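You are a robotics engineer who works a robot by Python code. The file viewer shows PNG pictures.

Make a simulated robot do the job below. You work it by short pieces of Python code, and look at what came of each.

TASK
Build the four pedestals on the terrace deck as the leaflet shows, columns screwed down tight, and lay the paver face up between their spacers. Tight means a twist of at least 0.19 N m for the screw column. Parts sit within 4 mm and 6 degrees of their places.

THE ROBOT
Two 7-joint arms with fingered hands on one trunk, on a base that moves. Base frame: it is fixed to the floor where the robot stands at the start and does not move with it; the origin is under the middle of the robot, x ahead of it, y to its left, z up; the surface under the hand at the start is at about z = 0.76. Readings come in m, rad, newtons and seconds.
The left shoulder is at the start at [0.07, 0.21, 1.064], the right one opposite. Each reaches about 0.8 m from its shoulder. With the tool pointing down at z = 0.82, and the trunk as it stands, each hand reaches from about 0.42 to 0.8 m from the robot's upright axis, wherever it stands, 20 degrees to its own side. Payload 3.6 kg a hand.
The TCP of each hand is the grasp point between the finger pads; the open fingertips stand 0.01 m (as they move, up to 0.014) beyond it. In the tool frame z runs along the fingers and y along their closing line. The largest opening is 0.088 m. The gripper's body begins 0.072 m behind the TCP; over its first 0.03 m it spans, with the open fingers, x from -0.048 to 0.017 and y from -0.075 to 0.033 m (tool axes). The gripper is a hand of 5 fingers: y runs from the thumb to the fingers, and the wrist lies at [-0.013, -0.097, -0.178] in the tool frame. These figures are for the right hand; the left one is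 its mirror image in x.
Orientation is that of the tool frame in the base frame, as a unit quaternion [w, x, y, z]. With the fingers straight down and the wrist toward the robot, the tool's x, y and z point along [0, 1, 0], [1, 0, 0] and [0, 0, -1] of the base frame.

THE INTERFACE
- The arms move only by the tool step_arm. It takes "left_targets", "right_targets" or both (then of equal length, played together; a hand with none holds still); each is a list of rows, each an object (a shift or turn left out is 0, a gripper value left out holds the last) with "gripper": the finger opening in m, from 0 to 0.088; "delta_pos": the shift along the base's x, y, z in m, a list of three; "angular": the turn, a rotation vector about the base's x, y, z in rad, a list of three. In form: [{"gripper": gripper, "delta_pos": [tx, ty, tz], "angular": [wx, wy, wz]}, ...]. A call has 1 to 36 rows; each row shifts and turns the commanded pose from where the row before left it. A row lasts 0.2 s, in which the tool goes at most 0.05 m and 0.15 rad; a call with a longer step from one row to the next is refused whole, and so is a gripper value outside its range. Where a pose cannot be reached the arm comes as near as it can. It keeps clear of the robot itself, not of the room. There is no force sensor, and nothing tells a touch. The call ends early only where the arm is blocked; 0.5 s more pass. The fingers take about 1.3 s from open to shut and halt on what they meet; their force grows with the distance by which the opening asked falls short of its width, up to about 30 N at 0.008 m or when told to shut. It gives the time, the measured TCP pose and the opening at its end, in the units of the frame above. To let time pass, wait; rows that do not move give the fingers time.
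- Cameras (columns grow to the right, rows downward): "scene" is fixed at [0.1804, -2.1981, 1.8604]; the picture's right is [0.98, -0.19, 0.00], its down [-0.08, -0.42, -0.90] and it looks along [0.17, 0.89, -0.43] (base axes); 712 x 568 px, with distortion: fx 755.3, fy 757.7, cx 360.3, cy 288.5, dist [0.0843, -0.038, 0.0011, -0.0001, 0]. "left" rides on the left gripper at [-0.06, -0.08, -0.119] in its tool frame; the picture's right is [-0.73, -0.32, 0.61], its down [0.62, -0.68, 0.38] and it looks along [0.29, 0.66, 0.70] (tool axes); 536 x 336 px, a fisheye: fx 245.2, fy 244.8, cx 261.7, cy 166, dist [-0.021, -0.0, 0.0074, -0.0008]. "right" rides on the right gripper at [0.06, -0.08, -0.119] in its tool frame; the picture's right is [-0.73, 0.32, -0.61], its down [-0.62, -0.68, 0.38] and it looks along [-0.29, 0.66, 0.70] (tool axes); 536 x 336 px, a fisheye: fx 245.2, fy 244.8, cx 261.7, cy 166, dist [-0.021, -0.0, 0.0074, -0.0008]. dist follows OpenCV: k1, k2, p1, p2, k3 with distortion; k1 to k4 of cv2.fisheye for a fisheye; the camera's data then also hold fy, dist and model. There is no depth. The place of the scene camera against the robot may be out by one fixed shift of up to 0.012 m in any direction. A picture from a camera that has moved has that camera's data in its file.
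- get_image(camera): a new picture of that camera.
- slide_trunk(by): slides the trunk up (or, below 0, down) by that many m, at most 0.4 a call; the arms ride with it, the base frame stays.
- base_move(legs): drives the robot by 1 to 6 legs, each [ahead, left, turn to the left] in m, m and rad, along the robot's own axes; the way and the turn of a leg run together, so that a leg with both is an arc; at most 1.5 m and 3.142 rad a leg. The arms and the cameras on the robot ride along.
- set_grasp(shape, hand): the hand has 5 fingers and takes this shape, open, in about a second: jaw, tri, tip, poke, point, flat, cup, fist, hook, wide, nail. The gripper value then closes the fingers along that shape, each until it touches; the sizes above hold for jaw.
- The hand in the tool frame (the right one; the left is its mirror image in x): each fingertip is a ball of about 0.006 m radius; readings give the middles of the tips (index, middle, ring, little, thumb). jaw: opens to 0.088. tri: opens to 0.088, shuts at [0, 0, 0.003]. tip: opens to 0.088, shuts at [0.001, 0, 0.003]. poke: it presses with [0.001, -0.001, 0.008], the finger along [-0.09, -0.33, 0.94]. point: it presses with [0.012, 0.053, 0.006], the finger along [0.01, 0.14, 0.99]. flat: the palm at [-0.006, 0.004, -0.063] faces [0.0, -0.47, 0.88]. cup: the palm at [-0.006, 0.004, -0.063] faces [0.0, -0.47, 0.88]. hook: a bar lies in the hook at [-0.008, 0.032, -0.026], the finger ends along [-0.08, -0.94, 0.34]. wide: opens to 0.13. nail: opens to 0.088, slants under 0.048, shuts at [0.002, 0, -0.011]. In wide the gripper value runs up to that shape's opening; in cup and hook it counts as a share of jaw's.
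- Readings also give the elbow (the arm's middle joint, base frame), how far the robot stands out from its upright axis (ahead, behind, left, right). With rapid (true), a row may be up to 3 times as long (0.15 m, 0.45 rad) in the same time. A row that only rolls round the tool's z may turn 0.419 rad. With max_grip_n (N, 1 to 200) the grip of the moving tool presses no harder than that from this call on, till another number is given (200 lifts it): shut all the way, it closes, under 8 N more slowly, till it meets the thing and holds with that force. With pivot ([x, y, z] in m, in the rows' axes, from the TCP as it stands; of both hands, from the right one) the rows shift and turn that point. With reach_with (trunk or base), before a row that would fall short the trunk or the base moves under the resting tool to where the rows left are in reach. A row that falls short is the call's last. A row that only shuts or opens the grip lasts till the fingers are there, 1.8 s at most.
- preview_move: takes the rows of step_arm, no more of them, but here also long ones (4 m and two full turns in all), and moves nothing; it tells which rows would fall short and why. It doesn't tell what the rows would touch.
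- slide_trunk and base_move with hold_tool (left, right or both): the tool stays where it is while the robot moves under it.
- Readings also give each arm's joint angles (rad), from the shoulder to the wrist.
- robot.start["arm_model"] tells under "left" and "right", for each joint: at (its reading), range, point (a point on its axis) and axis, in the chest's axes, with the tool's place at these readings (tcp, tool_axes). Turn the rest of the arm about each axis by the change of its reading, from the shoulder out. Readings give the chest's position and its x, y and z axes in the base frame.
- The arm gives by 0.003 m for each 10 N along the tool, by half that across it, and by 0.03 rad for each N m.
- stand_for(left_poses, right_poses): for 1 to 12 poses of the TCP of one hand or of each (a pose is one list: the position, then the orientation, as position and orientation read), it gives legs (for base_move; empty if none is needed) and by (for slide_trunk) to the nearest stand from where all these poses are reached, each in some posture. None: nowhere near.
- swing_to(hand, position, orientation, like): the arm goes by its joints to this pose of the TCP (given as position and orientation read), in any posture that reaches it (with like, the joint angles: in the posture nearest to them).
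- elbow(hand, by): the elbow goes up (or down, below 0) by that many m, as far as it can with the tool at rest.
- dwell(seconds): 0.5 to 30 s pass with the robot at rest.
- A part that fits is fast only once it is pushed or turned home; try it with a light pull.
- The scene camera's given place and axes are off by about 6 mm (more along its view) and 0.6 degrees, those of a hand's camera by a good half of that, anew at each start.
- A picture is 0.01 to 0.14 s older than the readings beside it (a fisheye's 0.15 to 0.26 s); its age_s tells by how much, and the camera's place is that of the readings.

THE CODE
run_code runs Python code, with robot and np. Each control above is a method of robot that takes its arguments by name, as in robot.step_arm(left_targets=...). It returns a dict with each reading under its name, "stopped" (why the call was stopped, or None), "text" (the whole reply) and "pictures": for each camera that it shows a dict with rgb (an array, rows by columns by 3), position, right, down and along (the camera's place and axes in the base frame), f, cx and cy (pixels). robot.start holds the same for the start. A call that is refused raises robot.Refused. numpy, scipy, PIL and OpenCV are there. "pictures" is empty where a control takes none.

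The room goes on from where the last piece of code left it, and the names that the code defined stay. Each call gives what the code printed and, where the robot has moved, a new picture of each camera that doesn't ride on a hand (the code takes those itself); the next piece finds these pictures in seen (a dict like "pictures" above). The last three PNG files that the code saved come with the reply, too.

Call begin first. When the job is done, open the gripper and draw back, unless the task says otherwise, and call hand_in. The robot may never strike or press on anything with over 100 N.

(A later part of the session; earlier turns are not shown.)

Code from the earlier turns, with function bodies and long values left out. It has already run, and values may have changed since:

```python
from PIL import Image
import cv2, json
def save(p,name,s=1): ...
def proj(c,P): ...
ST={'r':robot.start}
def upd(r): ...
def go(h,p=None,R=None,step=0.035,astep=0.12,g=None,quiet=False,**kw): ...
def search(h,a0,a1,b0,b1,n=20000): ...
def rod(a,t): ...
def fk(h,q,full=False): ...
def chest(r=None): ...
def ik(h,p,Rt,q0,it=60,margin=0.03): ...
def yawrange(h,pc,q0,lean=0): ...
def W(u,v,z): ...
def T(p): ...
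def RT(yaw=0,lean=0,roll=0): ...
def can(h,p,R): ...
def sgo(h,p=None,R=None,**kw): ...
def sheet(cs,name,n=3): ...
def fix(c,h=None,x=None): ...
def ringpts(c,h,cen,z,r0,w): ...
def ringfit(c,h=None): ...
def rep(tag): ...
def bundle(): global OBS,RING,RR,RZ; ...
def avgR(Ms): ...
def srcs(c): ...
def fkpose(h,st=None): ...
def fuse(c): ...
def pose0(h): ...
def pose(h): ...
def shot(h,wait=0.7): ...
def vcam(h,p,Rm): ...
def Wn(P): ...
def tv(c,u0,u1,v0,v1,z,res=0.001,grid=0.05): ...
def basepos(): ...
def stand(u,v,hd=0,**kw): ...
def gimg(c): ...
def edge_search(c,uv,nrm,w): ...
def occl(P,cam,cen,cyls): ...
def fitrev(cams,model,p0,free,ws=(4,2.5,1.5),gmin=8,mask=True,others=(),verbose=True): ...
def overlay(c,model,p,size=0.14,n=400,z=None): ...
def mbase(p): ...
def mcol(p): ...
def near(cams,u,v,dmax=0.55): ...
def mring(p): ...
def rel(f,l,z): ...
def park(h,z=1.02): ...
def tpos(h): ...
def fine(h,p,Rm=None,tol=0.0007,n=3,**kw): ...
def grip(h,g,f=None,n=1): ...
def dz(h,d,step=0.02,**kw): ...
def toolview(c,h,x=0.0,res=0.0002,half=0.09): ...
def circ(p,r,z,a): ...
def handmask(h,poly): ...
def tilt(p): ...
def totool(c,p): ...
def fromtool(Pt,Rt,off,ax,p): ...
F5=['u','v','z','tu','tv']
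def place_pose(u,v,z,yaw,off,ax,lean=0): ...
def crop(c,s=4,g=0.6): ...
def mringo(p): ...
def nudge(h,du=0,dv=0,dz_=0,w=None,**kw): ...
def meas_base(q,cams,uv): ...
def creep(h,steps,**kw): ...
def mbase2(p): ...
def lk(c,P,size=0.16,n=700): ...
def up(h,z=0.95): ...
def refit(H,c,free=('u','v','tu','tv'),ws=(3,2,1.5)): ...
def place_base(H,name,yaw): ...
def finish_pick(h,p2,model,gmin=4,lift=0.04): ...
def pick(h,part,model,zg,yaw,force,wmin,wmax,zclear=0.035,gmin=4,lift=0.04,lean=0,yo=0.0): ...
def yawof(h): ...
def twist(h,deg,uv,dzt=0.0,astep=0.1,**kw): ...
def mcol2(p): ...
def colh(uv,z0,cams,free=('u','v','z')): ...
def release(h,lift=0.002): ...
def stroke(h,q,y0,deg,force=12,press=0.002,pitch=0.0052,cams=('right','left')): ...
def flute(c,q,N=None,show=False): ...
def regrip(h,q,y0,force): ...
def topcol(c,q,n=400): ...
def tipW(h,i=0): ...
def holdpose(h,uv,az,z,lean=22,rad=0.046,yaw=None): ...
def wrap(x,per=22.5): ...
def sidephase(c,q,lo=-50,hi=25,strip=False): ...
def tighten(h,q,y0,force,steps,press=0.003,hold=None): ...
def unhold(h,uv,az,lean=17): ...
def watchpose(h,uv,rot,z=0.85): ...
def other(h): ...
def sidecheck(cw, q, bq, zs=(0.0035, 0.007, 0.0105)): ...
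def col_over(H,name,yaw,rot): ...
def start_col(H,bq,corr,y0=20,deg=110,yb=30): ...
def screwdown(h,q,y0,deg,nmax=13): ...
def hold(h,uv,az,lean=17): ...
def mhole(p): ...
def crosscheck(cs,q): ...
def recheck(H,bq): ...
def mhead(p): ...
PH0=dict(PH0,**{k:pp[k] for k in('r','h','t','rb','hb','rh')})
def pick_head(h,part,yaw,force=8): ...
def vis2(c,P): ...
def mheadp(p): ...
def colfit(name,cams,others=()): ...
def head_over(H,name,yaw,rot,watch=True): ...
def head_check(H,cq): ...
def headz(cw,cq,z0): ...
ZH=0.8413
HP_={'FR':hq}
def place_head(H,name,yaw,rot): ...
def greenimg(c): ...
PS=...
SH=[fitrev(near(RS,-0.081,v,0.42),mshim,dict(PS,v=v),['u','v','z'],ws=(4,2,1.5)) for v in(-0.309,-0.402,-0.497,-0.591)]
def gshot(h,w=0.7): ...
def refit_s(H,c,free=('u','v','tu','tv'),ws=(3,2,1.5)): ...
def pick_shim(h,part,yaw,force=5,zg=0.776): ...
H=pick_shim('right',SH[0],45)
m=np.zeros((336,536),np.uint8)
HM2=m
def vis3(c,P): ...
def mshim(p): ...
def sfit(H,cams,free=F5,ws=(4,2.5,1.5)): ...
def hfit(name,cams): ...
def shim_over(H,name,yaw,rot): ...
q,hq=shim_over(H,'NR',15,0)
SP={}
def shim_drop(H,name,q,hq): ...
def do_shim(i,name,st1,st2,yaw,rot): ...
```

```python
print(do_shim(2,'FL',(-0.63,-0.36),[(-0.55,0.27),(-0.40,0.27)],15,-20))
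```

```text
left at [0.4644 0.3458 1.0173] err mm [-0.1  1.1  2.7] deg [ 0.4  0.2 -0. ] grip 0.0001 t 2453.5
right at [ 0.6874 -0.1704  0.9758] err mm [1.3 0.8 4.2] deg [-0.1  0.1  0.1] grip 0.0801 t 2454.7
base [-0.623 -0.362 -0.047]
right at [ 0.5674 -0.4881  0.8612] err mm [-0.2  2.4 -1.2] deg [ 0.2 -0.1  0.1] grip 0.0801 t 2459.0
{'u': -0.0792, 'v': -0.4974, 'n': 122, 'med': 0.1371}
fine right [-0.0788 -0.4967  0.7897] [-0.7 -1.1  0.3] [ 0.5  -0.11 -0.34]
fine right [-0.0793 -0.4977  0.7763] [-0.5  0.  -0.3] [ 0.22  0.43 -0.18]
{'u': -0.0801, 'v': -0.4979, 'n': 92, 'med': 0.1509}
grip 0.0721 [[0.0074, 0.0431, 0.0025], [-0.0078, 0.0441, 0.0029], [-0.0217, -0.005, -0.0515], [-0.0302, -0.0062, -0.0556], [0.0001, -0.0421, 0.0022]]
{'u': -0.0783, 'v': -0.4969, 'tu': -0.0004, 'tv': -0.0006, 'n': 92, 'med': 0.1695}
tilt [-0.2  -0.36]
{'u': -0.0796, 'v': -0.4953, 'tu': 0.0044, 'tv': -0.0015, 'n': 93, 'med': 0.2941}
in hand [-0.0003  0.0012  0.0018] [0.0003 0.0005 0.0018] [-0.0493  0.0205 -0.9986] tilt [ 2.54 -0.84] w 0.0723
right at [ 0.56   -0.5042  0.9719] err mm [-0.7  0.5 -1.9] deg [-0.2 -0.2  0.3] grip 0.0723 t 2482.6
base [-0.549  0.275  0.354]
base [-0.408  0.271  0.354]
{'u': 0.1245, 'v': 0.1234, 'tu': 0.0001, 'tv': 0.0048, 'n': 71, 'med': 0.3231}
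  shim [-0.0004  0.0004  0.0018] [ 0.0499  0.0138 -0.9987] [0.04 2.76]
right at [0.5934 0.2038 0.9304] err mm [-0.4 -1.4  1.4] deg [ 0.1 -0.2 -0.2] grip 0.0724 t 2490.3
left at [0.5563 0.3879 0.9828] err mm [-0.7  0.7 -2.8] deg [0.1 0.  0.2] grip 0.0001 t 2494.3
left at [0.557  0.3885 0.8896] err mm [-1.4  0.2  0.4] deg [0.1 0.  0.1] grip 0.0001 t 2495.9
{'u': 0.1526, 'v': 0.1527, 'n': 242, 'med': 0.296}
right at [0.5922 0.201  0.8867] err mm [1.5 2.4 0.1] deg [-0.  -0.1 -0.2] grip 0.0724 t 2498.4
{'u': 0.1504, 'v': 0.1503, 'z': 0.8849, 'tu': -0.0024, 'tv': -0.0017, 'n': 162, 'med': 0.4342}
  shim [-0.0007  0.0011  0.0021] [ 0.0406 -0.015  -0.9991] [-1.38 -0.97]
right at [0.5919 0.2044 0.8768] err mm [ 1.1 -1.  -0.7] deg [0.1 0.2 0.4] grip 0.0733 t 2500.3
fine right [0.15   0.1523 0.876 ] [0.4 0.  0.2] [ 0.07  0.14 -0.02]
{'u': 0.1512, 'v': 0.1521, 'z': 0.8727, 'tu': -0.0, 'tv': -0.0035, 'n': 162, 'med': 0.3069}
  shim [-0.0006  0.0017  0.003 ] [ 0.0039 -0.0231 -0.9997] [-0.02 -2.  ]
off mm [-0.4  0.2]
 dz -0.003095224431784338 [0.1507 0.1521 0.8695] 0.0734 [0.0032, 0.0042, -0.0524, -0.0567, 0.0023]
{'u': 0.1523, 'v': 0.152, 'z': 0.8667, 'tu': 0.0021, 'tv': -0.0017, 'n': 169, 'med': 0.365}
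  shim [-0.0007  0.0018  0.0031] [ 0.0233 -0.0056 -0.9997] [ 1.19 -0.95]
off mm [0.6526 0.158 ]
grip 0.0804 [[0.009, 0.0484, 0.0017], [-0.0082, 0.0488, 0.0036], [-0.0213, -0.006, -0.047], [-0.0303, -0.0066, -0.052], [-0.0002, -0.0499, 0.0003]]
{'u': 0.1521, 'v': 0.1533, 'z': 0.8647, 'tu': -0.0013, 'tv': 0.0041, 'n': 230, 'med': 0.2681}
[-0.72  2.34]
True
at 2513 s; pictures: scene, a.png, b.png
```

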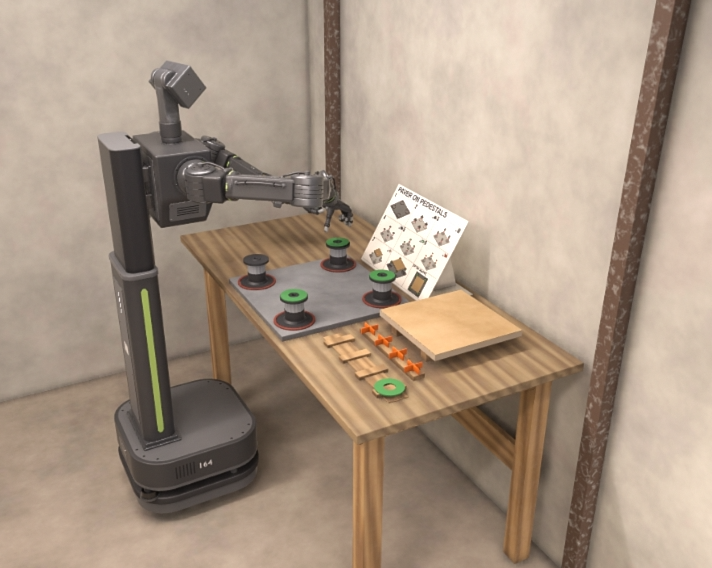

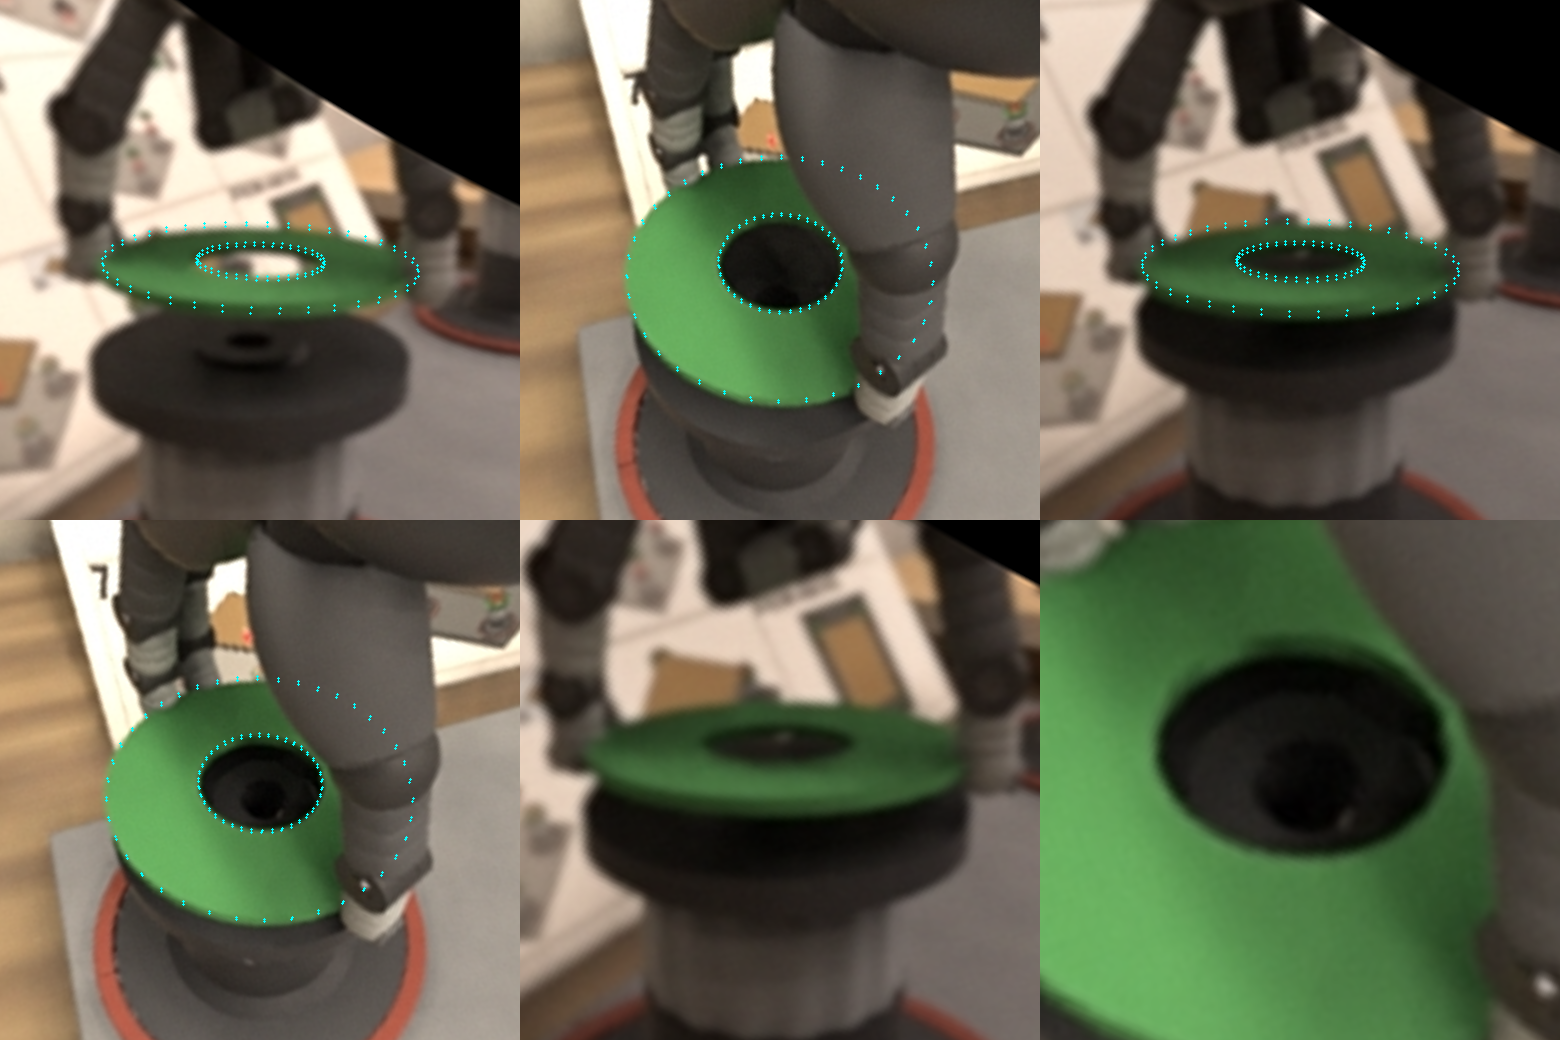

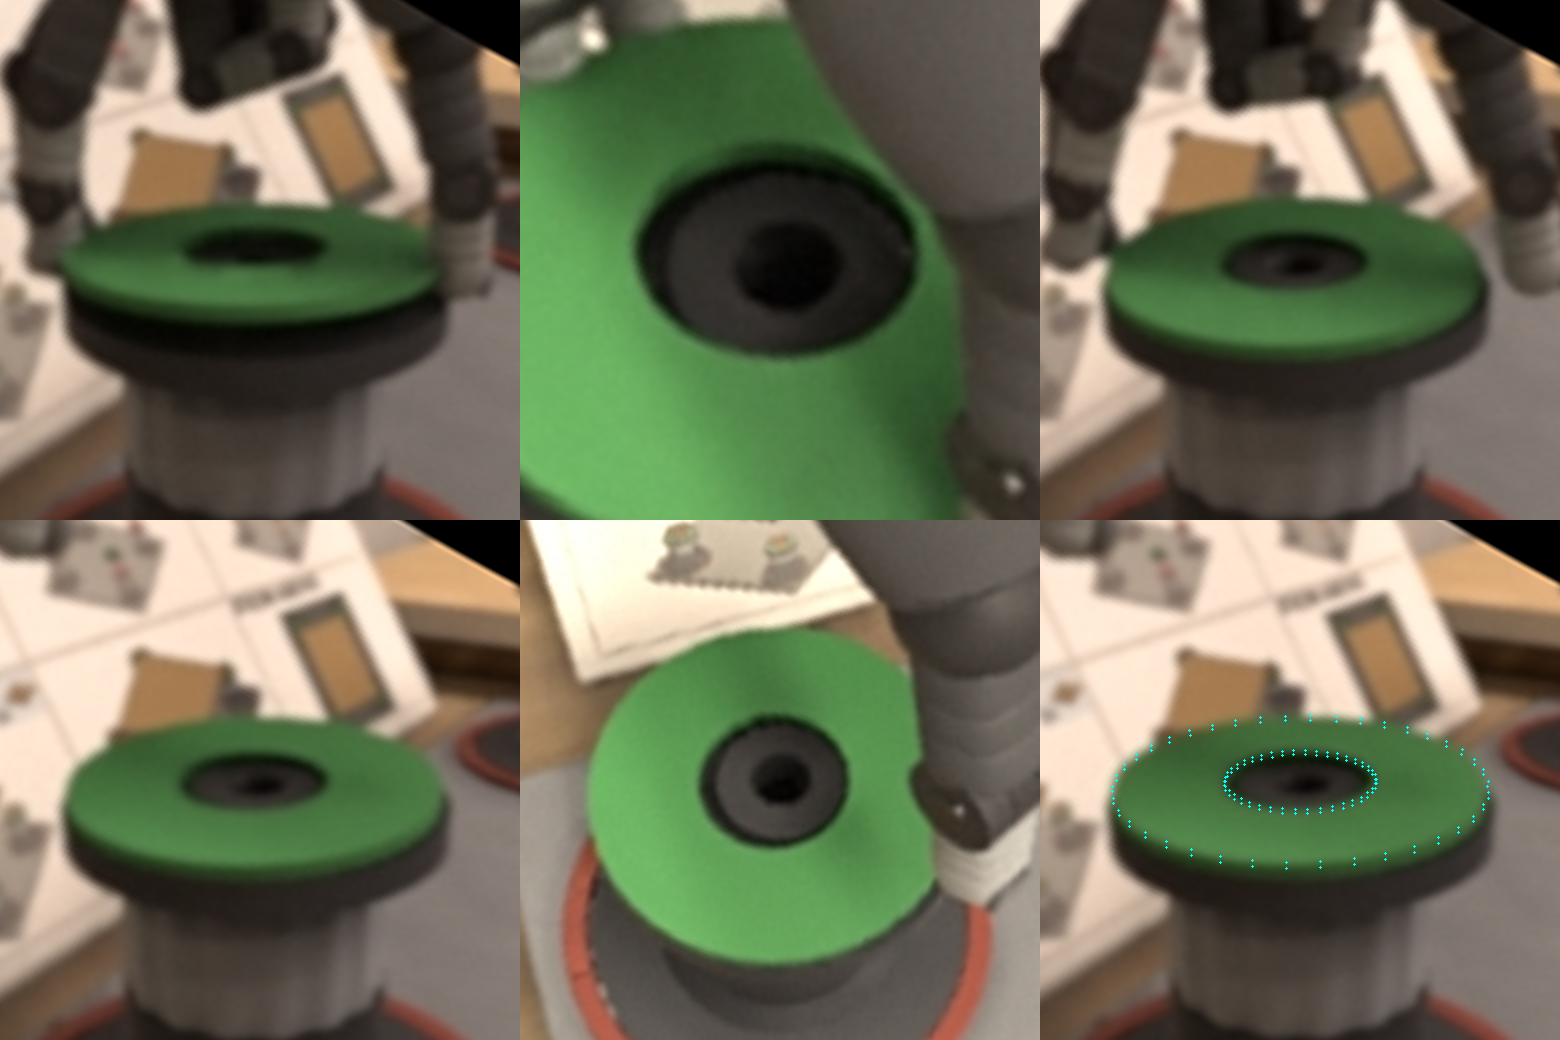

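```python
import inspect
cl=shot('left',0.5);cr=shot('right',0)
print(tpos('left'),tpos('right'))
p=SP['FL'];print(p)
sheet([lk(cl,(p['u'],p['v'],0.864),0.11,700),lk(cr,(p['u'],p['v'],0.864),0.11,700)],'a.png',2)
sheet([cl,cr],'b.png',2)
```

```text
[0.1718 0.3406 0.8872] [0.1497 0.1523 0.9207]
{'u': 0.15205881109939182, 'v': 0.15329004833180243, 'z': 0.8647004119232643, 't': 0.0009272951988460963, 'r': 0.04001704436004464, 'rh': 0.016310325447212306, 'n': 230, 'med': 0.2680980028531965, 'tu': -0.001252230554480499, 'tv': 0.004086478537329613}
at 2516 s; pictures: scene, a.png, b.png
```

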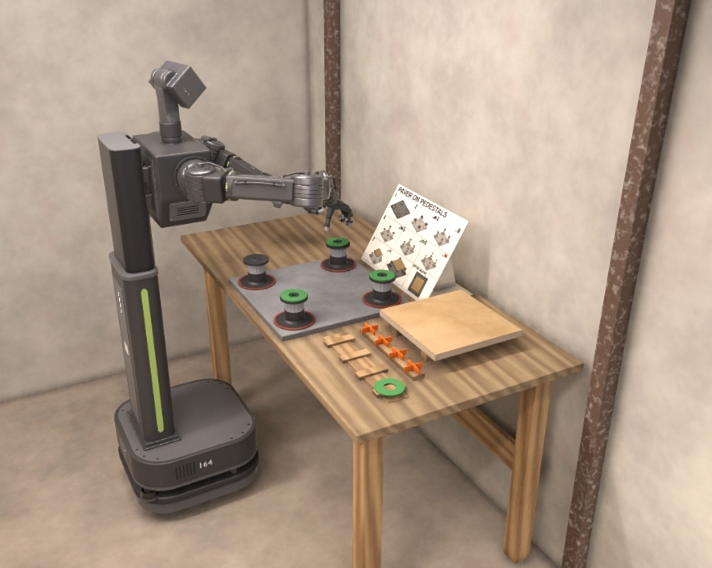

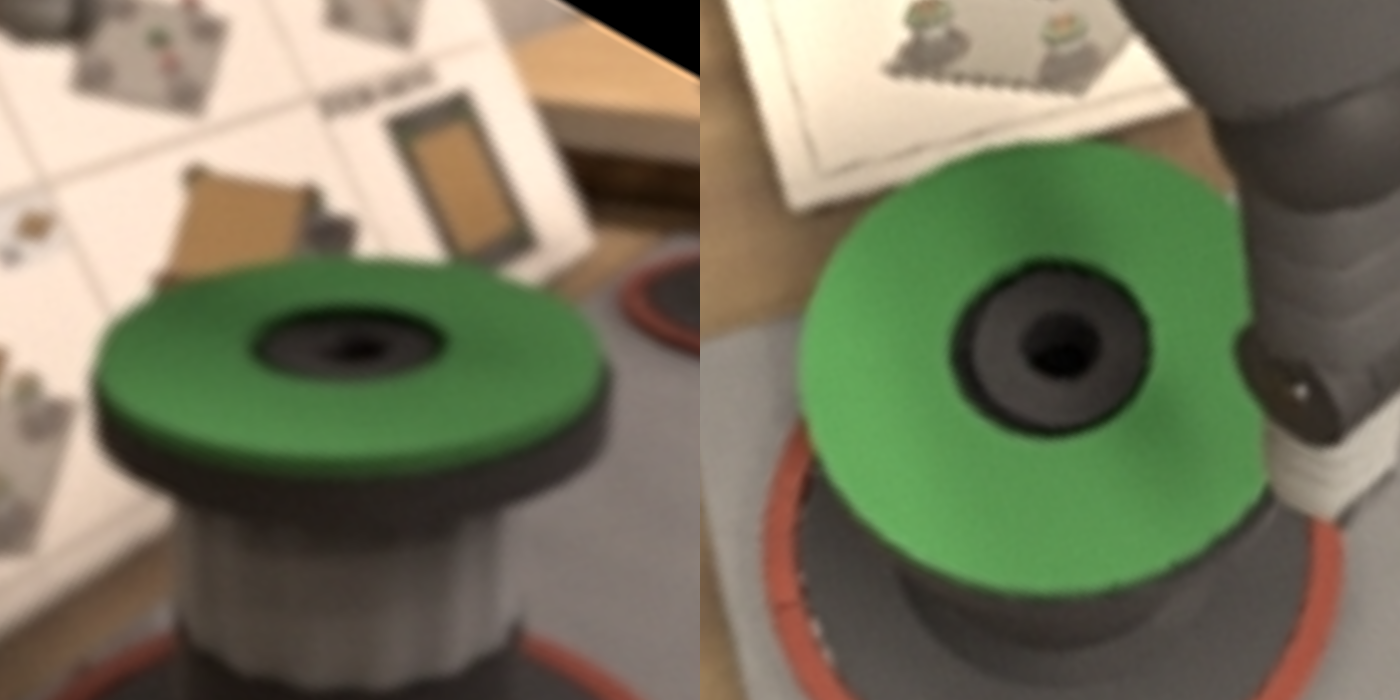

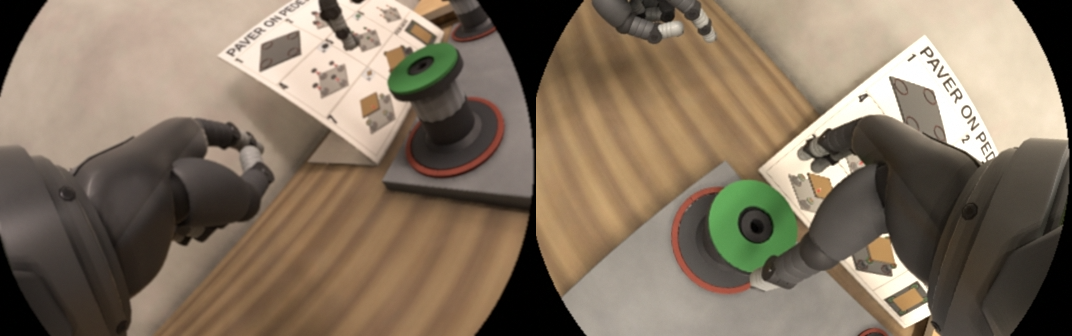

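```python
uv=(0.151,0.152)
for rot in(-60,-75,-90):
    P,Rm=watchpose('right',uv,rot,0.885)
    camp=P+Rm@[0.06,-0.08,-0.119];wr=P+Rm@[-0.013,-0.097,-0.178]
    print(rot,T(P),T(camp),T(wr),can('right',P,Rm))
```

```text
-60 [ 0.0444 -0.0054  0.885 ] [-0.072   0.0761  0.9481] [-0.1282  0.0119  0.9907] (True, 'every row is in reach')
-75 [0.0073 0.0276 0.885 ] [-0.0841  0.1364  0.9481] [-0.155   0.0889  0.9907] (False, 'right hand would fall short: row 2 (row 2: joint 3, 6 at its end (1 is at the shoulder); short by 0.066 m and 0.297 rad; another posture of the arm reaches the last pose; with reach_with the robot looks for a place from which the rows are in reach)')
-90 [-0.02   0.069  0.885] [-0.0801  0.1977  0.9481] [-0.1609  0.1702  0.9907] (False, 'right hand would fall short: row 2, 3 (row 2: joint 3, 6 at its end (1 is at the shoulder); short by 0.021 m and 0.122 rad; another posture of the arm reaches the last pose; with reach_with the robot looks for a place from which the rows are in reach)')
at 2518 s; pictures: scene
```

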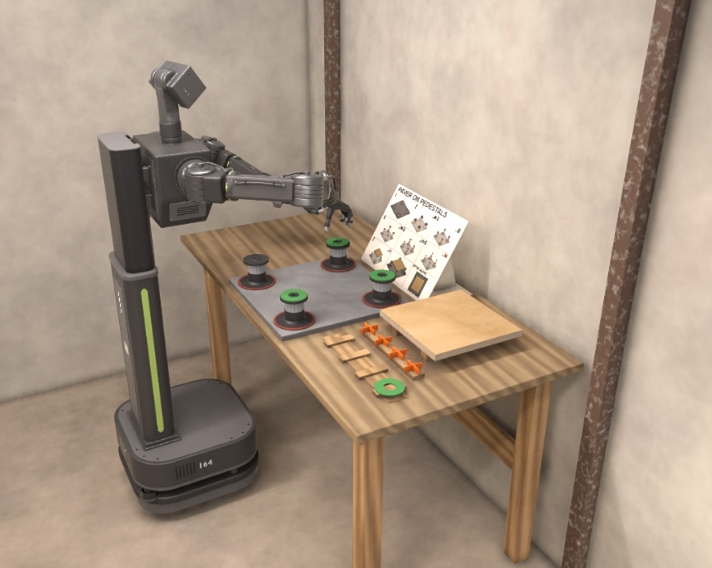

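```python
up('right',0.95)
P,Rm=watchpose('right',uv,-60,0.95);sgo('right',P,Rm,step=0.02)
P,Rm=watchpose('right',uv,-60,0.86);sgo('right',P,Rm,step=0.015)
c=shot('right');cl=shot('left',0)
q=fitrev([greenimg(c),greenimg(cl),greenimg(cr)],mshim,dict(PS,u=0.152,v=0.153,z=0.864,tu=0,tv=0),F5,mask=vis3,gmin=10,ws=(4,2.5,1.5));print(tilt(q))
hq=hfit('FL',[c,cl,cr])
sheet([lk(c,(0.151,0.152,0.864),0.11,700),overlay(c,mshim,q,0.11,700)],'a.png',2)
```

```text
right at [0.5403 0.0215 0.9511] err mm [-1.3 -0.2 -1.1] deg [-0.2  0.2 -0. ] grip 0.0804 t 2523.6
right at [0.5381 0.0229 0.8611] err mm [ 0.9 -1.6 -1.1] deg [-0.1  0.3  0. ] grip 0.0804 t 2525.5
{'u': 0.1518, 'v': 0.1534, 'z': 0.8653, 'tu': -0.0031, 'tv': 0.0033, 'n': 353, 'med': 0.3484}
[-1.8   1.91]
{'u': 0.1524, 'v': 0.1517, 'n': 458, 'med': 0.5146}
at 2526 s; pictures: scene, a.png
```

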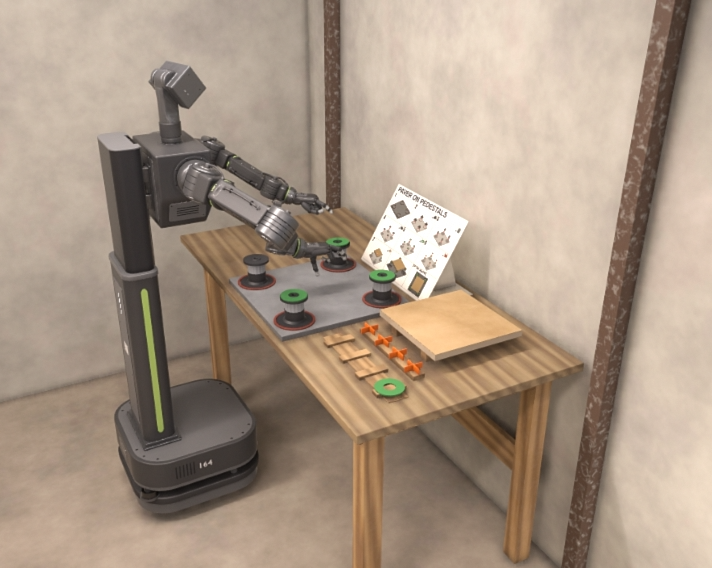

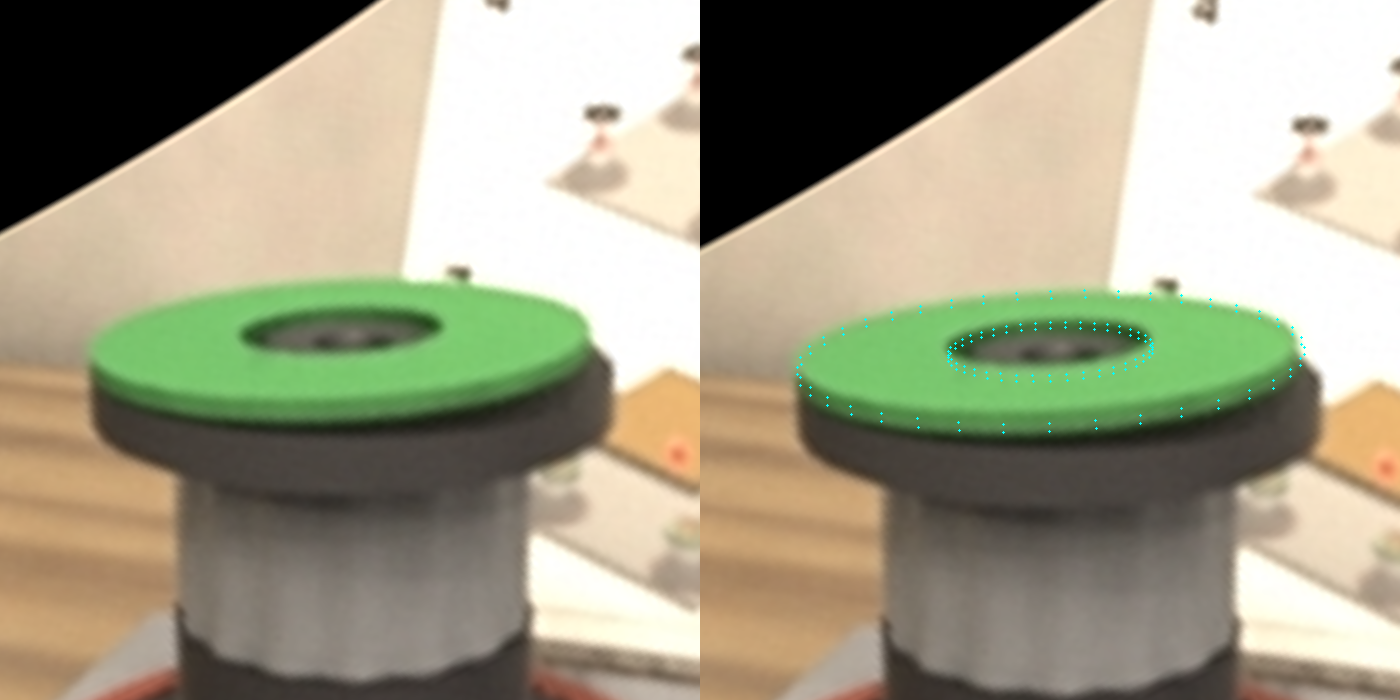

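```python
up('left',0.92)
P,Rm=holdpose('left',(0.152,0.1533),90,0.90,lean=22,rad=0.031,yaw=-60)
print(can('left',P,Rm),T(P),T(P+Rm@[0.013,-0.097,-0.178]))
if sgo('left',P,Rm,step=0.015):
    P,Rm=holdpose('left',(0.152,0.1533),90,0.877,lean=22,rad=0.031,yaw=-60);go('left',P,Rm,step=0.004);fine('left',P,Rm)
    print(tipW('left',0))
    c=shot('right');cl=shot('left',0)
    sheet([lk(c,(0.151,0.152,0.864),0.13,700),lk(cl,(0.151,0.152,0.864),0.13,700)],'a.png',2)
```

```text
(True, 'every row is in reach') [0.1372 0.2311 0.8799] [0.0702 0.3733 1.0086]
left at [0.5562 0.2752 0.8811] err mm [ 0.6 -0.5 -1.2] deg [ 0.1  0.1 -0.1] grip 0.0001 t 2531.7
left at [0.5559 0.274  0.8584] err mm [ 0.9  0.7 -1.5] deg [ 0.1  0.1 -0.1] grip 0.0001 t 2533.5
fine left [0.1378 0.2317 0.8554] [-0.4 -0.7  1.5] [-0.03 -0.2  -0.17]
[0.1528 0.1849 0.8754]
at 2539 s; pictures: scene, a.png
```

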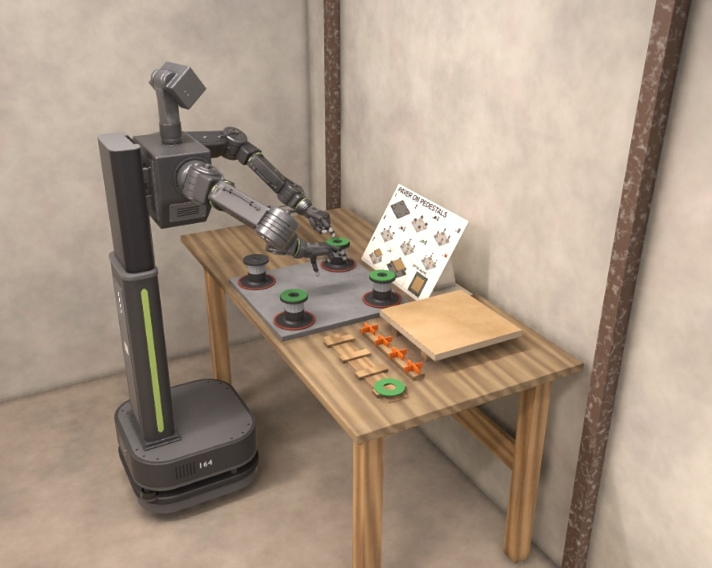

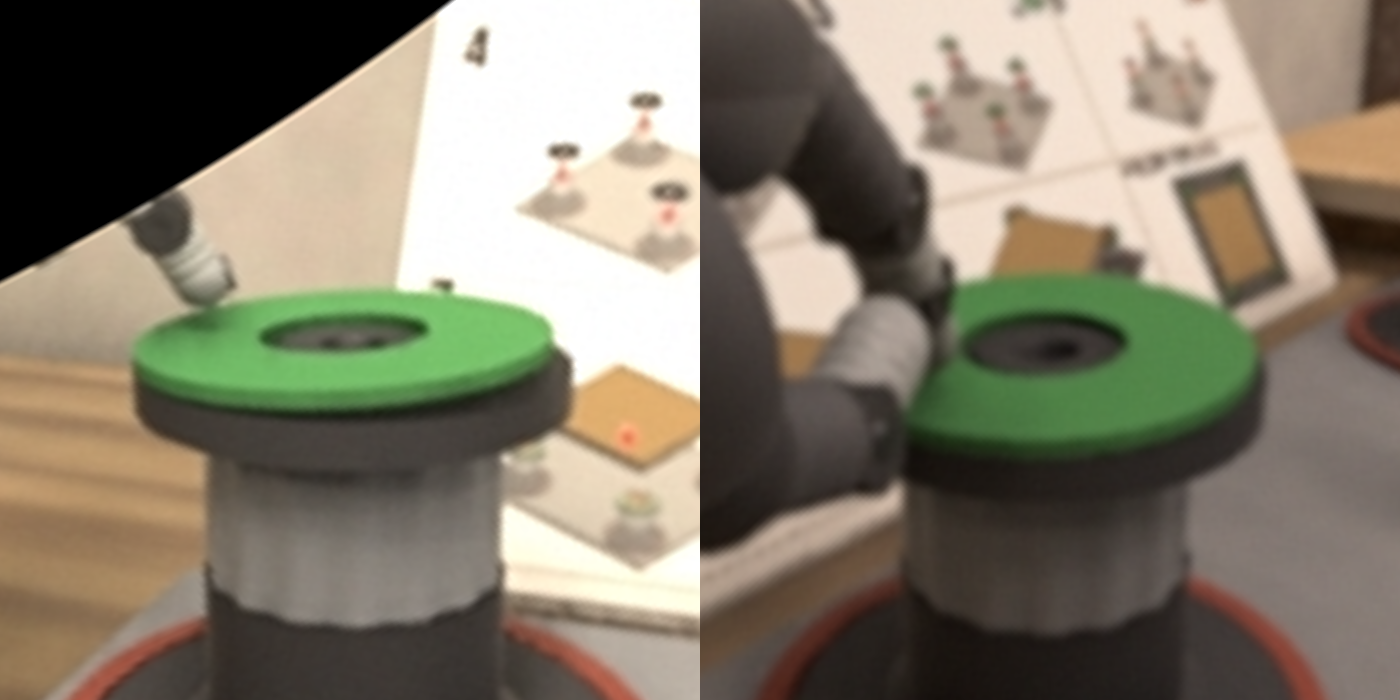

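```python
ims=[]
for d in(-0.003,-0.002,-0.0015):
    nudge('left',0,0,d);upd(robot.dwell(seconds=0.5));print(tpos('left'),tipW('left',0),ST['r']['left_fingertips'][0])
c=shot('right',0);ims.append(lk(c,(0.151,0.152,0.864),0.12,520))
for i in range(3):
    nudge('left',0,-0.001,0);c=shot('right',0.7);print(tpos('left'),tipW('left',0),ST['r']['left_fingertips'][0]);ims.append(lk(c,(0.151,0.152,0.864),0.12,520))
    q=fitrev([greenimg(c)],mshim,dict(q),['u','v','tu','tv'],mask=vis3,gmin=10,ws=(4,2.5,1.5));print(tilt(q))
sheet(ims,'a.png',2)
```

```text
[0.1386 0.2303 0.8532] [0.1536 0.1835 0.8733] [-0.0106, 0.052, -0.0007]
[0.1389 0.2328 0.8513] [0.1535 0.1841 0.8707] [-0.0119, 0.0531, 0.0004]
[0.1381 0.2326 0.8503] [0.1527 0.1839 0.8698] [-0.0119, 0.0531, 0.0004]
[0.1382 0.2315 0.8512] [0.1529 0.1846 0.871 ] [-0.0109, 0.0518, -0.0003]
{'u': 0.1556, 'v': 0.155, 'tu': -0.0045, 'tv': 0.0019, 'n': 120, 'med': 0.4455}
[-2.56  1.11]
[0.1379 0.2302 0.8499] [0.1523 0.182  0.8698] [-0.0118, 0.0528, 0.0]
{'u': 0.1553, 'v': 0.1537, 'tu': -0.0045, 'tv': 0.0025, 'n': 119, 'med': 0.4949}
[-2.57  1.43]
[0.1379 0.2289 0.8499] [0.1524 0.1815 0.8692] [-0.0112, 0.052, 0.0003]
{'u': 0.1556, 'v': 0.1535, 'tu': -0.0038, 'tv': 0.0019, 'n': 120, 'med': 0.4659}
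[-2.18  1.07]
at 2549 s; pictures: scene, a.png
```

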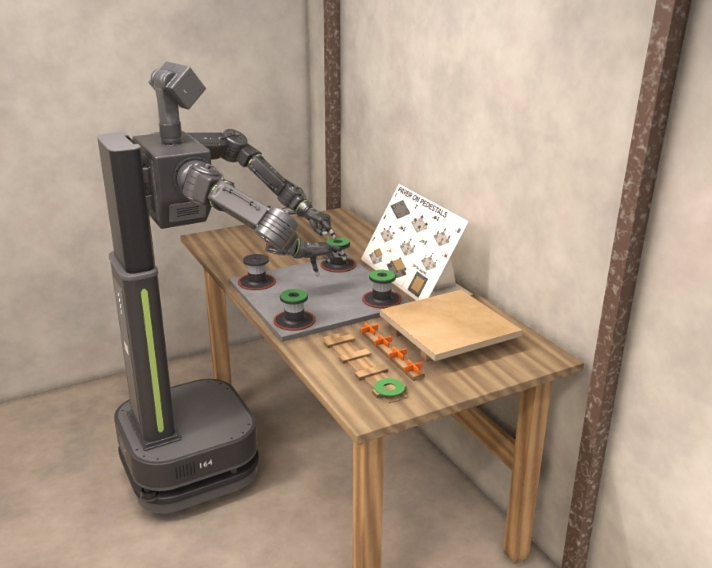

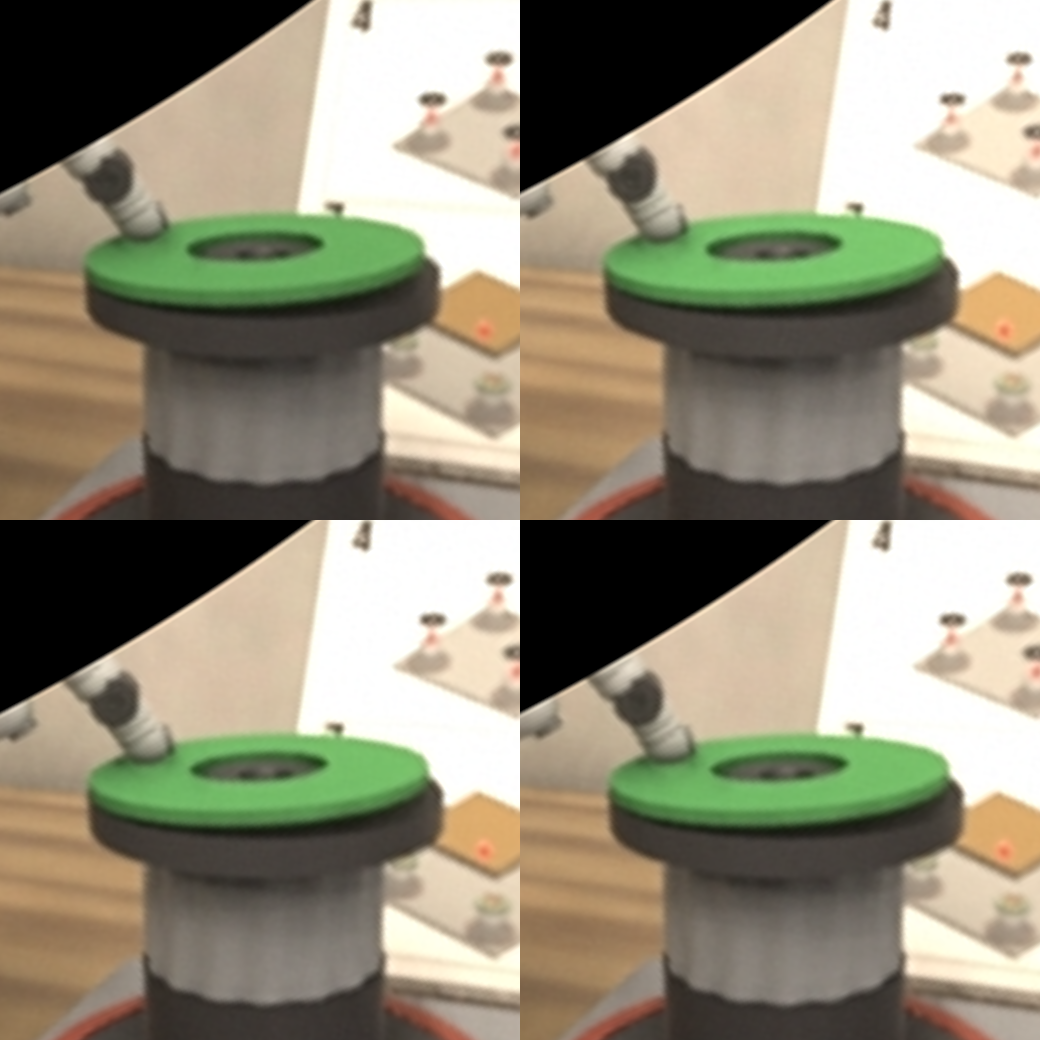

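```python
ims=[]
nudge('left',0,0,-0.0015);c=shot('right',0.7);print(tpos('left'),tipW('left',0),ST['r']['left_fingertips'][0]);ims.append(lk(c,(0.151,0.152,0.864),0.12,520))
for i in range(3):
    nudge('left',-0.0002,-0.001,0);c=shot('right',0.7);print(tpos('left'),tipW('left',0),ST['r']['left_fingertips'][0]);ims.append(lk(c,(0.151,0.152,0.864),0.12,520))
    q=fitrev([greenimg(c)],mshim,dict(q),['u','v','tu','tv'],mask=vis3,gmin=10,ws=(4,2.5,1.5));print(tilt(q))
sheet(ims,'a.png',2)
```

```text
[0.1378 0.2282 0.8502] [0.1525 0.1808 0.8695] [-0.0112, 0.052, 0.0003]
[0.1381 0.2273 0.8498] [0.152  0.1791 0.8697] [-0.0122, 0.0525, 0.0]
{'u': 0.1504, 'v': 0.1511, 'tu': 0.0015, 'tv': 0.0004, 'n': 120, 'med': 0.3085}
[0.84 0.25]
[0.137  0.2267 0.8489] [0.1525 0.1788 0.8693] [-0.0108, 0.0532, -0.0003]
{'u': 0.1501, 'v': 0.1502, 'tu': 0.0012, 'tv': -0.001, 'n': 112, 'med': 0.2989}
[ 0.71 -0.55]
[0.137  0.2266 0.849 ] [0.1512 0.1787 0.8688] [-0.012, 0.0524, 0.0]
{'u': 0.15, 'v': 0.1499, 'tu': 0.0009, 'tv': -0.0006, 'n': 115, 'med': 0.2402}
[ 0.54 -0.35]
at 2557 s; pictures: scene, a.png
```

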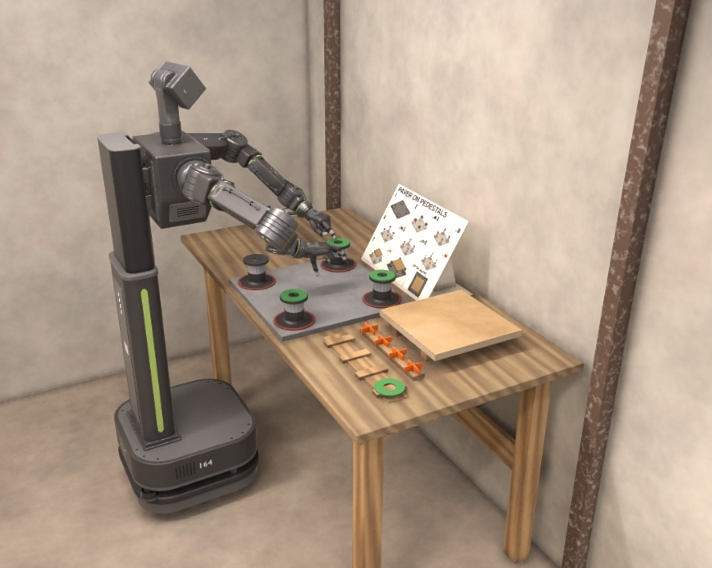

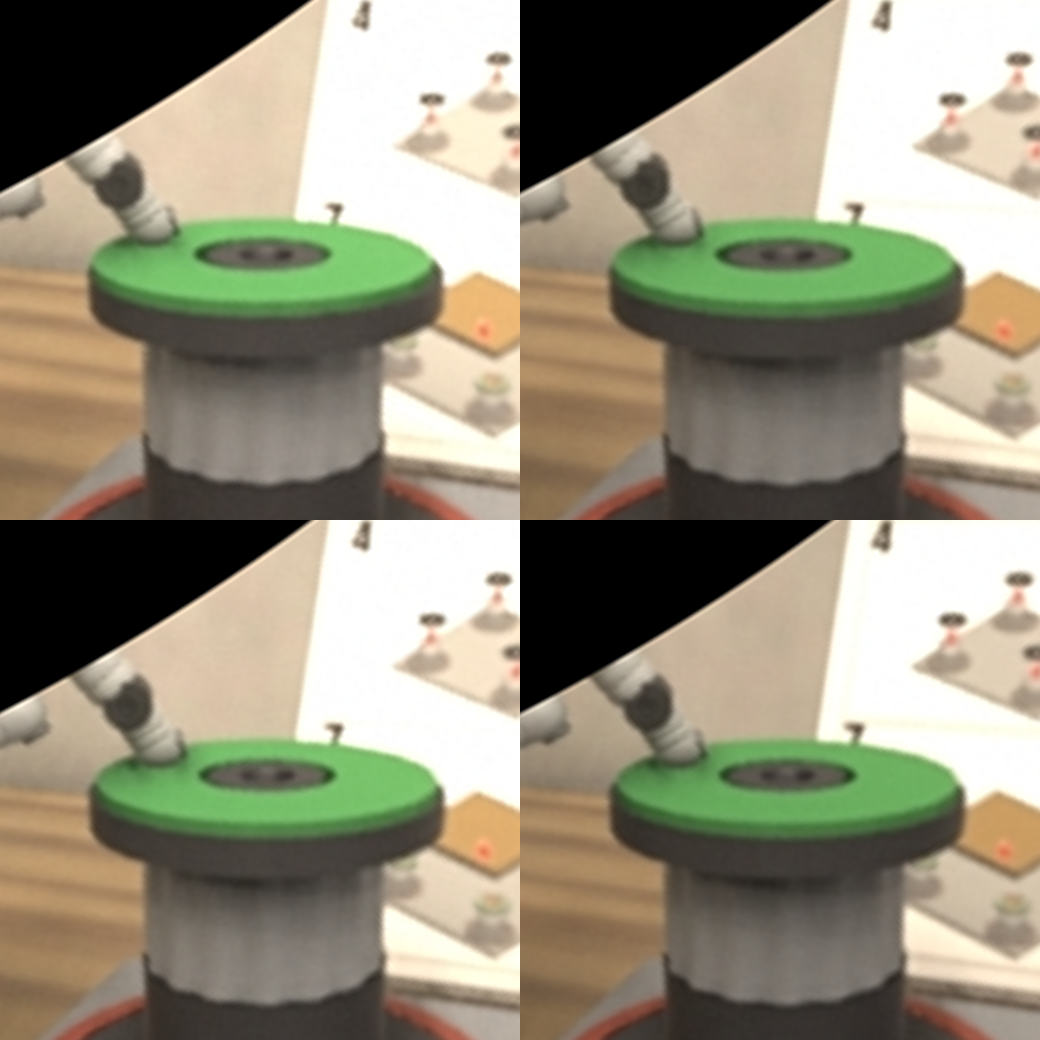

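```python
nudge('left',0.0003,0.0017,0);c=shot('right',0.7);ims=[lk(c,(0.151,0.152,0.864),0.12,520)]
dz('left',0.012,0.004);dz('left',0.04,0.015)
c=shot('right',0.7);cl=shot('left',0)
q=fitrev([greenimg(c),greenimg(cl)],mshim,dict(PS,u=0.151,v=0.151,z=0.864,tu=0,tv=0),F5,mask=vis3,gmin=10,ws=(4,2.5,1.5));print(tilt(q));SP['FL']=q
hq=hfit('FL',[c,cl])
ims+=[lk(c,(0.151,0.152,0.864),0.12,520),lk(cl,(0.151,0.152,0.864),0.12,520),overlay(cl,mshim,q,0.12,520)]
sheet(ims,'a.png',2)
```

```text
{'u': 0.1511, 'v': 0.1505, 'z': 0.8649, 'tu': 0.0008, 'tv': -0.0005, 'n': 237, 'med': 0.2901}
[ 0.44 -0.28]
{'u': 0.1529, 'v': 0.1508, 'n': 358, 'med': 0.5135}
at 2563 s; pictures: scene, a.png
```

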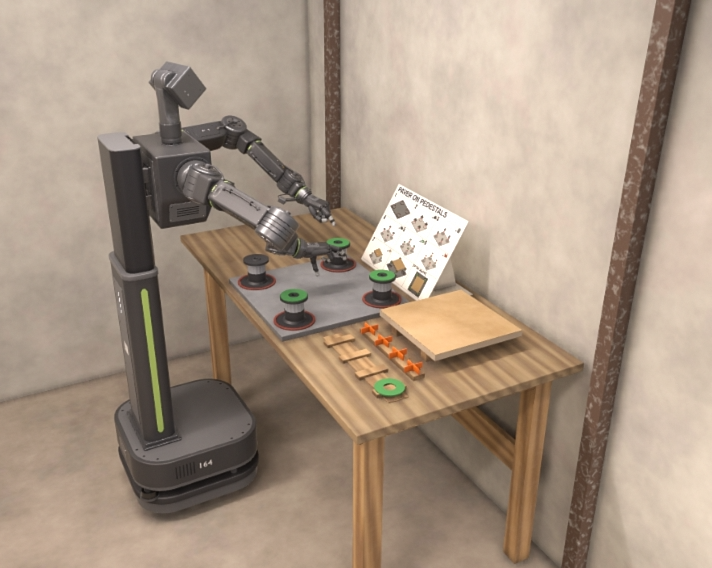

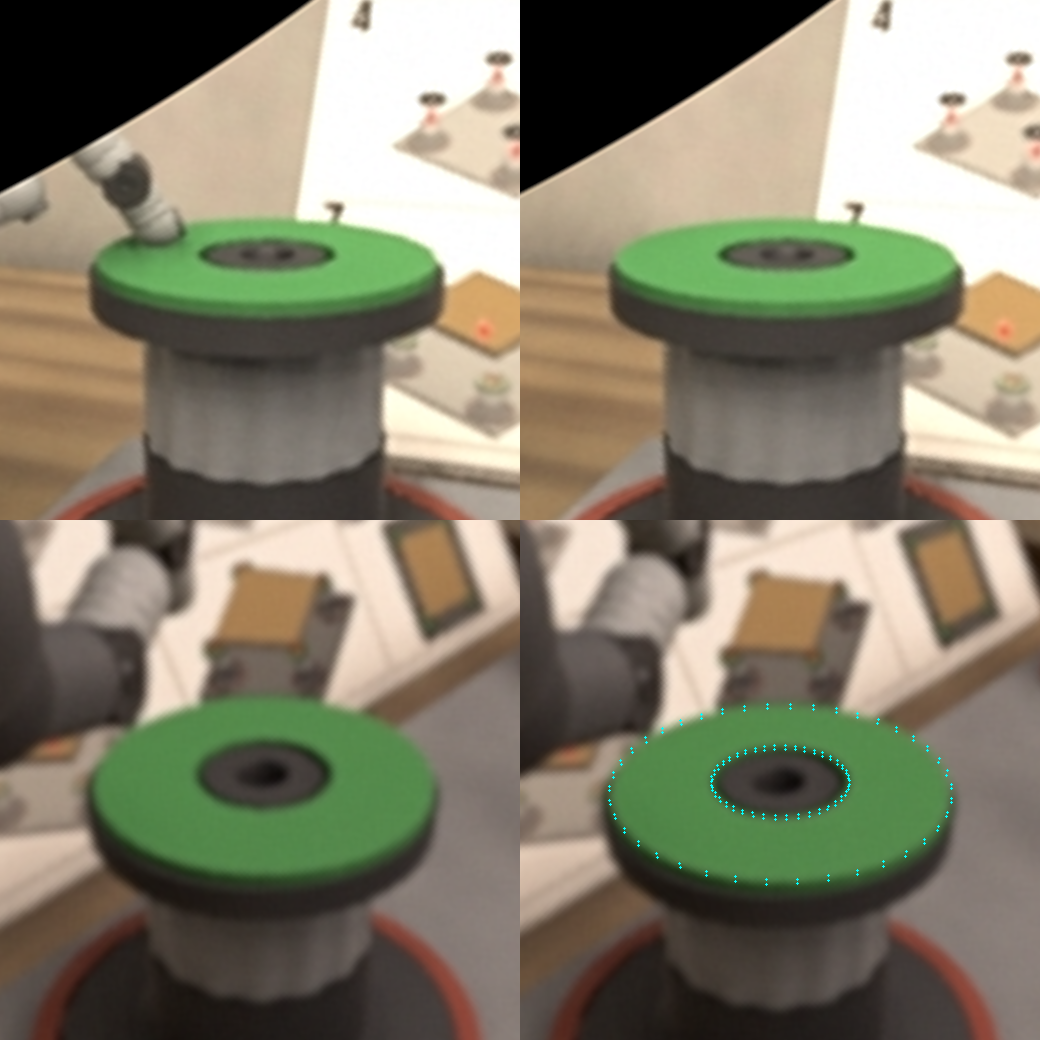

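```python
r=do_shim(3,'NL',(-0.63,-0.45),[(-0.69,0.27)],15,-10);print(r)
```

```text
left at [0.3614 0.6377 1.0209] err mm [ 0.5 -1.5 -0.9] deg [-0.   0.1  0.1] grip 0.0808 t 2570.9
right at [0.5896 0.1205 0.9795] err mm [0.3 0.7 0.5] deg [-0.1  0.1  0. ] grip 0.0804 t 2573.2
base [-0.64  -0.444 -0.964]
right at [ 0.5928 -0.5751  0.8582] err mm [ 2.9 -1.4  1.8] deg [ 0.  0. -0.] grip 0.0804 t 2579.2
{'u': -0.081, 'v': -0.5924, 'n': 116, 'med': 0.1722}
fine right [-0.0807 -0.5915  0.7909] [ 0.3 -1.  -0.9] [ 0.07 -0.13  0.2 ]
fine right [-0.0807 -0.5917  0.7762] [ 0.3 -0.8 -0.2] [-0.31 -0.14 -0.34]
{'u': -0.0796, 'v': -0.5921, 'n': 90, 'med': 0.2007}
grip 0.0737 [[0.0077, 0.0433, 0.0038], [-0.008, 0.0436, 0.003], [-0.0202, -0.0051, -0.0519], [-0.0311, -0.0051, -0.0569], [0.0001, -0.0436, 0.0019]]
{'u': -0.079, 'v': -0.5919, 'tu': -0.0019, 'tv': 0.0007, 'n': 88, 'med': 0.1654}
tilt [-1.11  0.41]
{'u': -0.0794, 'v': -0.5929, 'tu': 0.0048, 'tv': -0.0032, 'n': 93, 'med': 0.301}
in hand [-0.001   0.0013  0.0022] [-0.0007  0.0006  0.0022] [-0.0525  0.0142 -0.9985] tilt [ 2.74 -1.85] w 0.0737
right at [ 0.5669 -0.5976  0.9701] err mm [ 0.8  1.6 -0.1] deg [0.2 0.1 0.2] grip 0.0737 t 2602.3
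base [-0.69   0.25  -0.734]
{'u': -0.1568, 'v': 0.096, 'tu': -0.0009, 'tv': -0.002, 'n': 63, 'med': 0.2176}
  shim [-0.0007  0.0005  0.0022] [-0.0227 -0.0152 -0.9996] [-0.53 -1.16]
right at [0.3019 0.115  0.9321] err mm [ 2.2 -1.1  0.2] deg [-0.  0.  0.] grip 0.0737 t 2608.2
left at [0.2984 0.3035 0.9788] err mm [1.5 0.2 1.2] deg [ 0.2 -0.2 -0.1] grip 0.0808 t 2612.0
left at [0.3004 0.304  0.8894] err mm [-0.6 -0.3  0.6] deg [-0.1  0.3 -0.2] grip 0.0808 t 2613.5
{'u': -0.1508, 'v': 0.1527, 'n': 265, 'med': 0.2021}
right at [0.3051 0.1139 0.8873] err mm [-0.7  0.1 -0. ] deg [-0.1 -0.   0. ] grip 0.0737 t 2616.5
{'u': -0.151, 'v': 0.1526, 'z': 0.8863, 'tu': -0.0011, 'tv': 0.0023, 'n': 163, 'med': 0.3131}
  shim [-0.0006 -0.0004  0.0011] [ 0.0033 -0.0188 -0.9998] [-0.65  1.29]
right at [0.3055 0.1136 0.874 ] err mm [-0.4  0.8  1.1] deg [ 0.2 -0.  -0. ] grip 0.0737 t 2618.5
fine right [-0.1506  0.1534  0.8749] [-0.3 -0.1  0.2] [ 0.23 -0.05  0.03]
{'u': -0.1501, 'v': 0.1521, 'z': 0.8737, 'tu': 0.0015, 'tv': 0.0019, 'n': 172, 'med': 0.2478}
  shim [-0.0007  0.0004  0.0009] [ 0.0141 -0.0025 -0.9999] [0.88 1.11]
off mm [ 1.  -0.7]
 dz -0.0035944615399213786 [-0.1523  0.1544  0.869 ] 0.0736 [0.0028, 0.003, -0.0519, -0.0569, 0.003]
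{'u': -0.1525, 'v': 0.1538, 'z': 0.8682, 'tu': -0.0013, 'tv': 0.0016, 'n': 176, 'med': 0.2528}
  shim [-0.0006  0.0001  0.0002] [ 0.018  -0.0272 -0.9995] [-0.77  0.93]
off mm [-1.3841  1.0632]
grip 0.0827 [[0.0082, 0.0505, 0.0017], [-0.0071, 0.0501, 0.0032], [-0.0209, -0.0066, -0.0461], [-0.0296, -0.0078, -0.0522], [0.0005, -0.0508, 0.0011]]
{'u': -0.1505, 'v': 0.1525, 'z': 0.8641, 'tu': 0.0004, 'tv': -0.0004, 'n': 234, 'med': 0.2131}
[ 0.23 -0.22]
True
at 2629 s; pictures: scene, a.png, b.png
```

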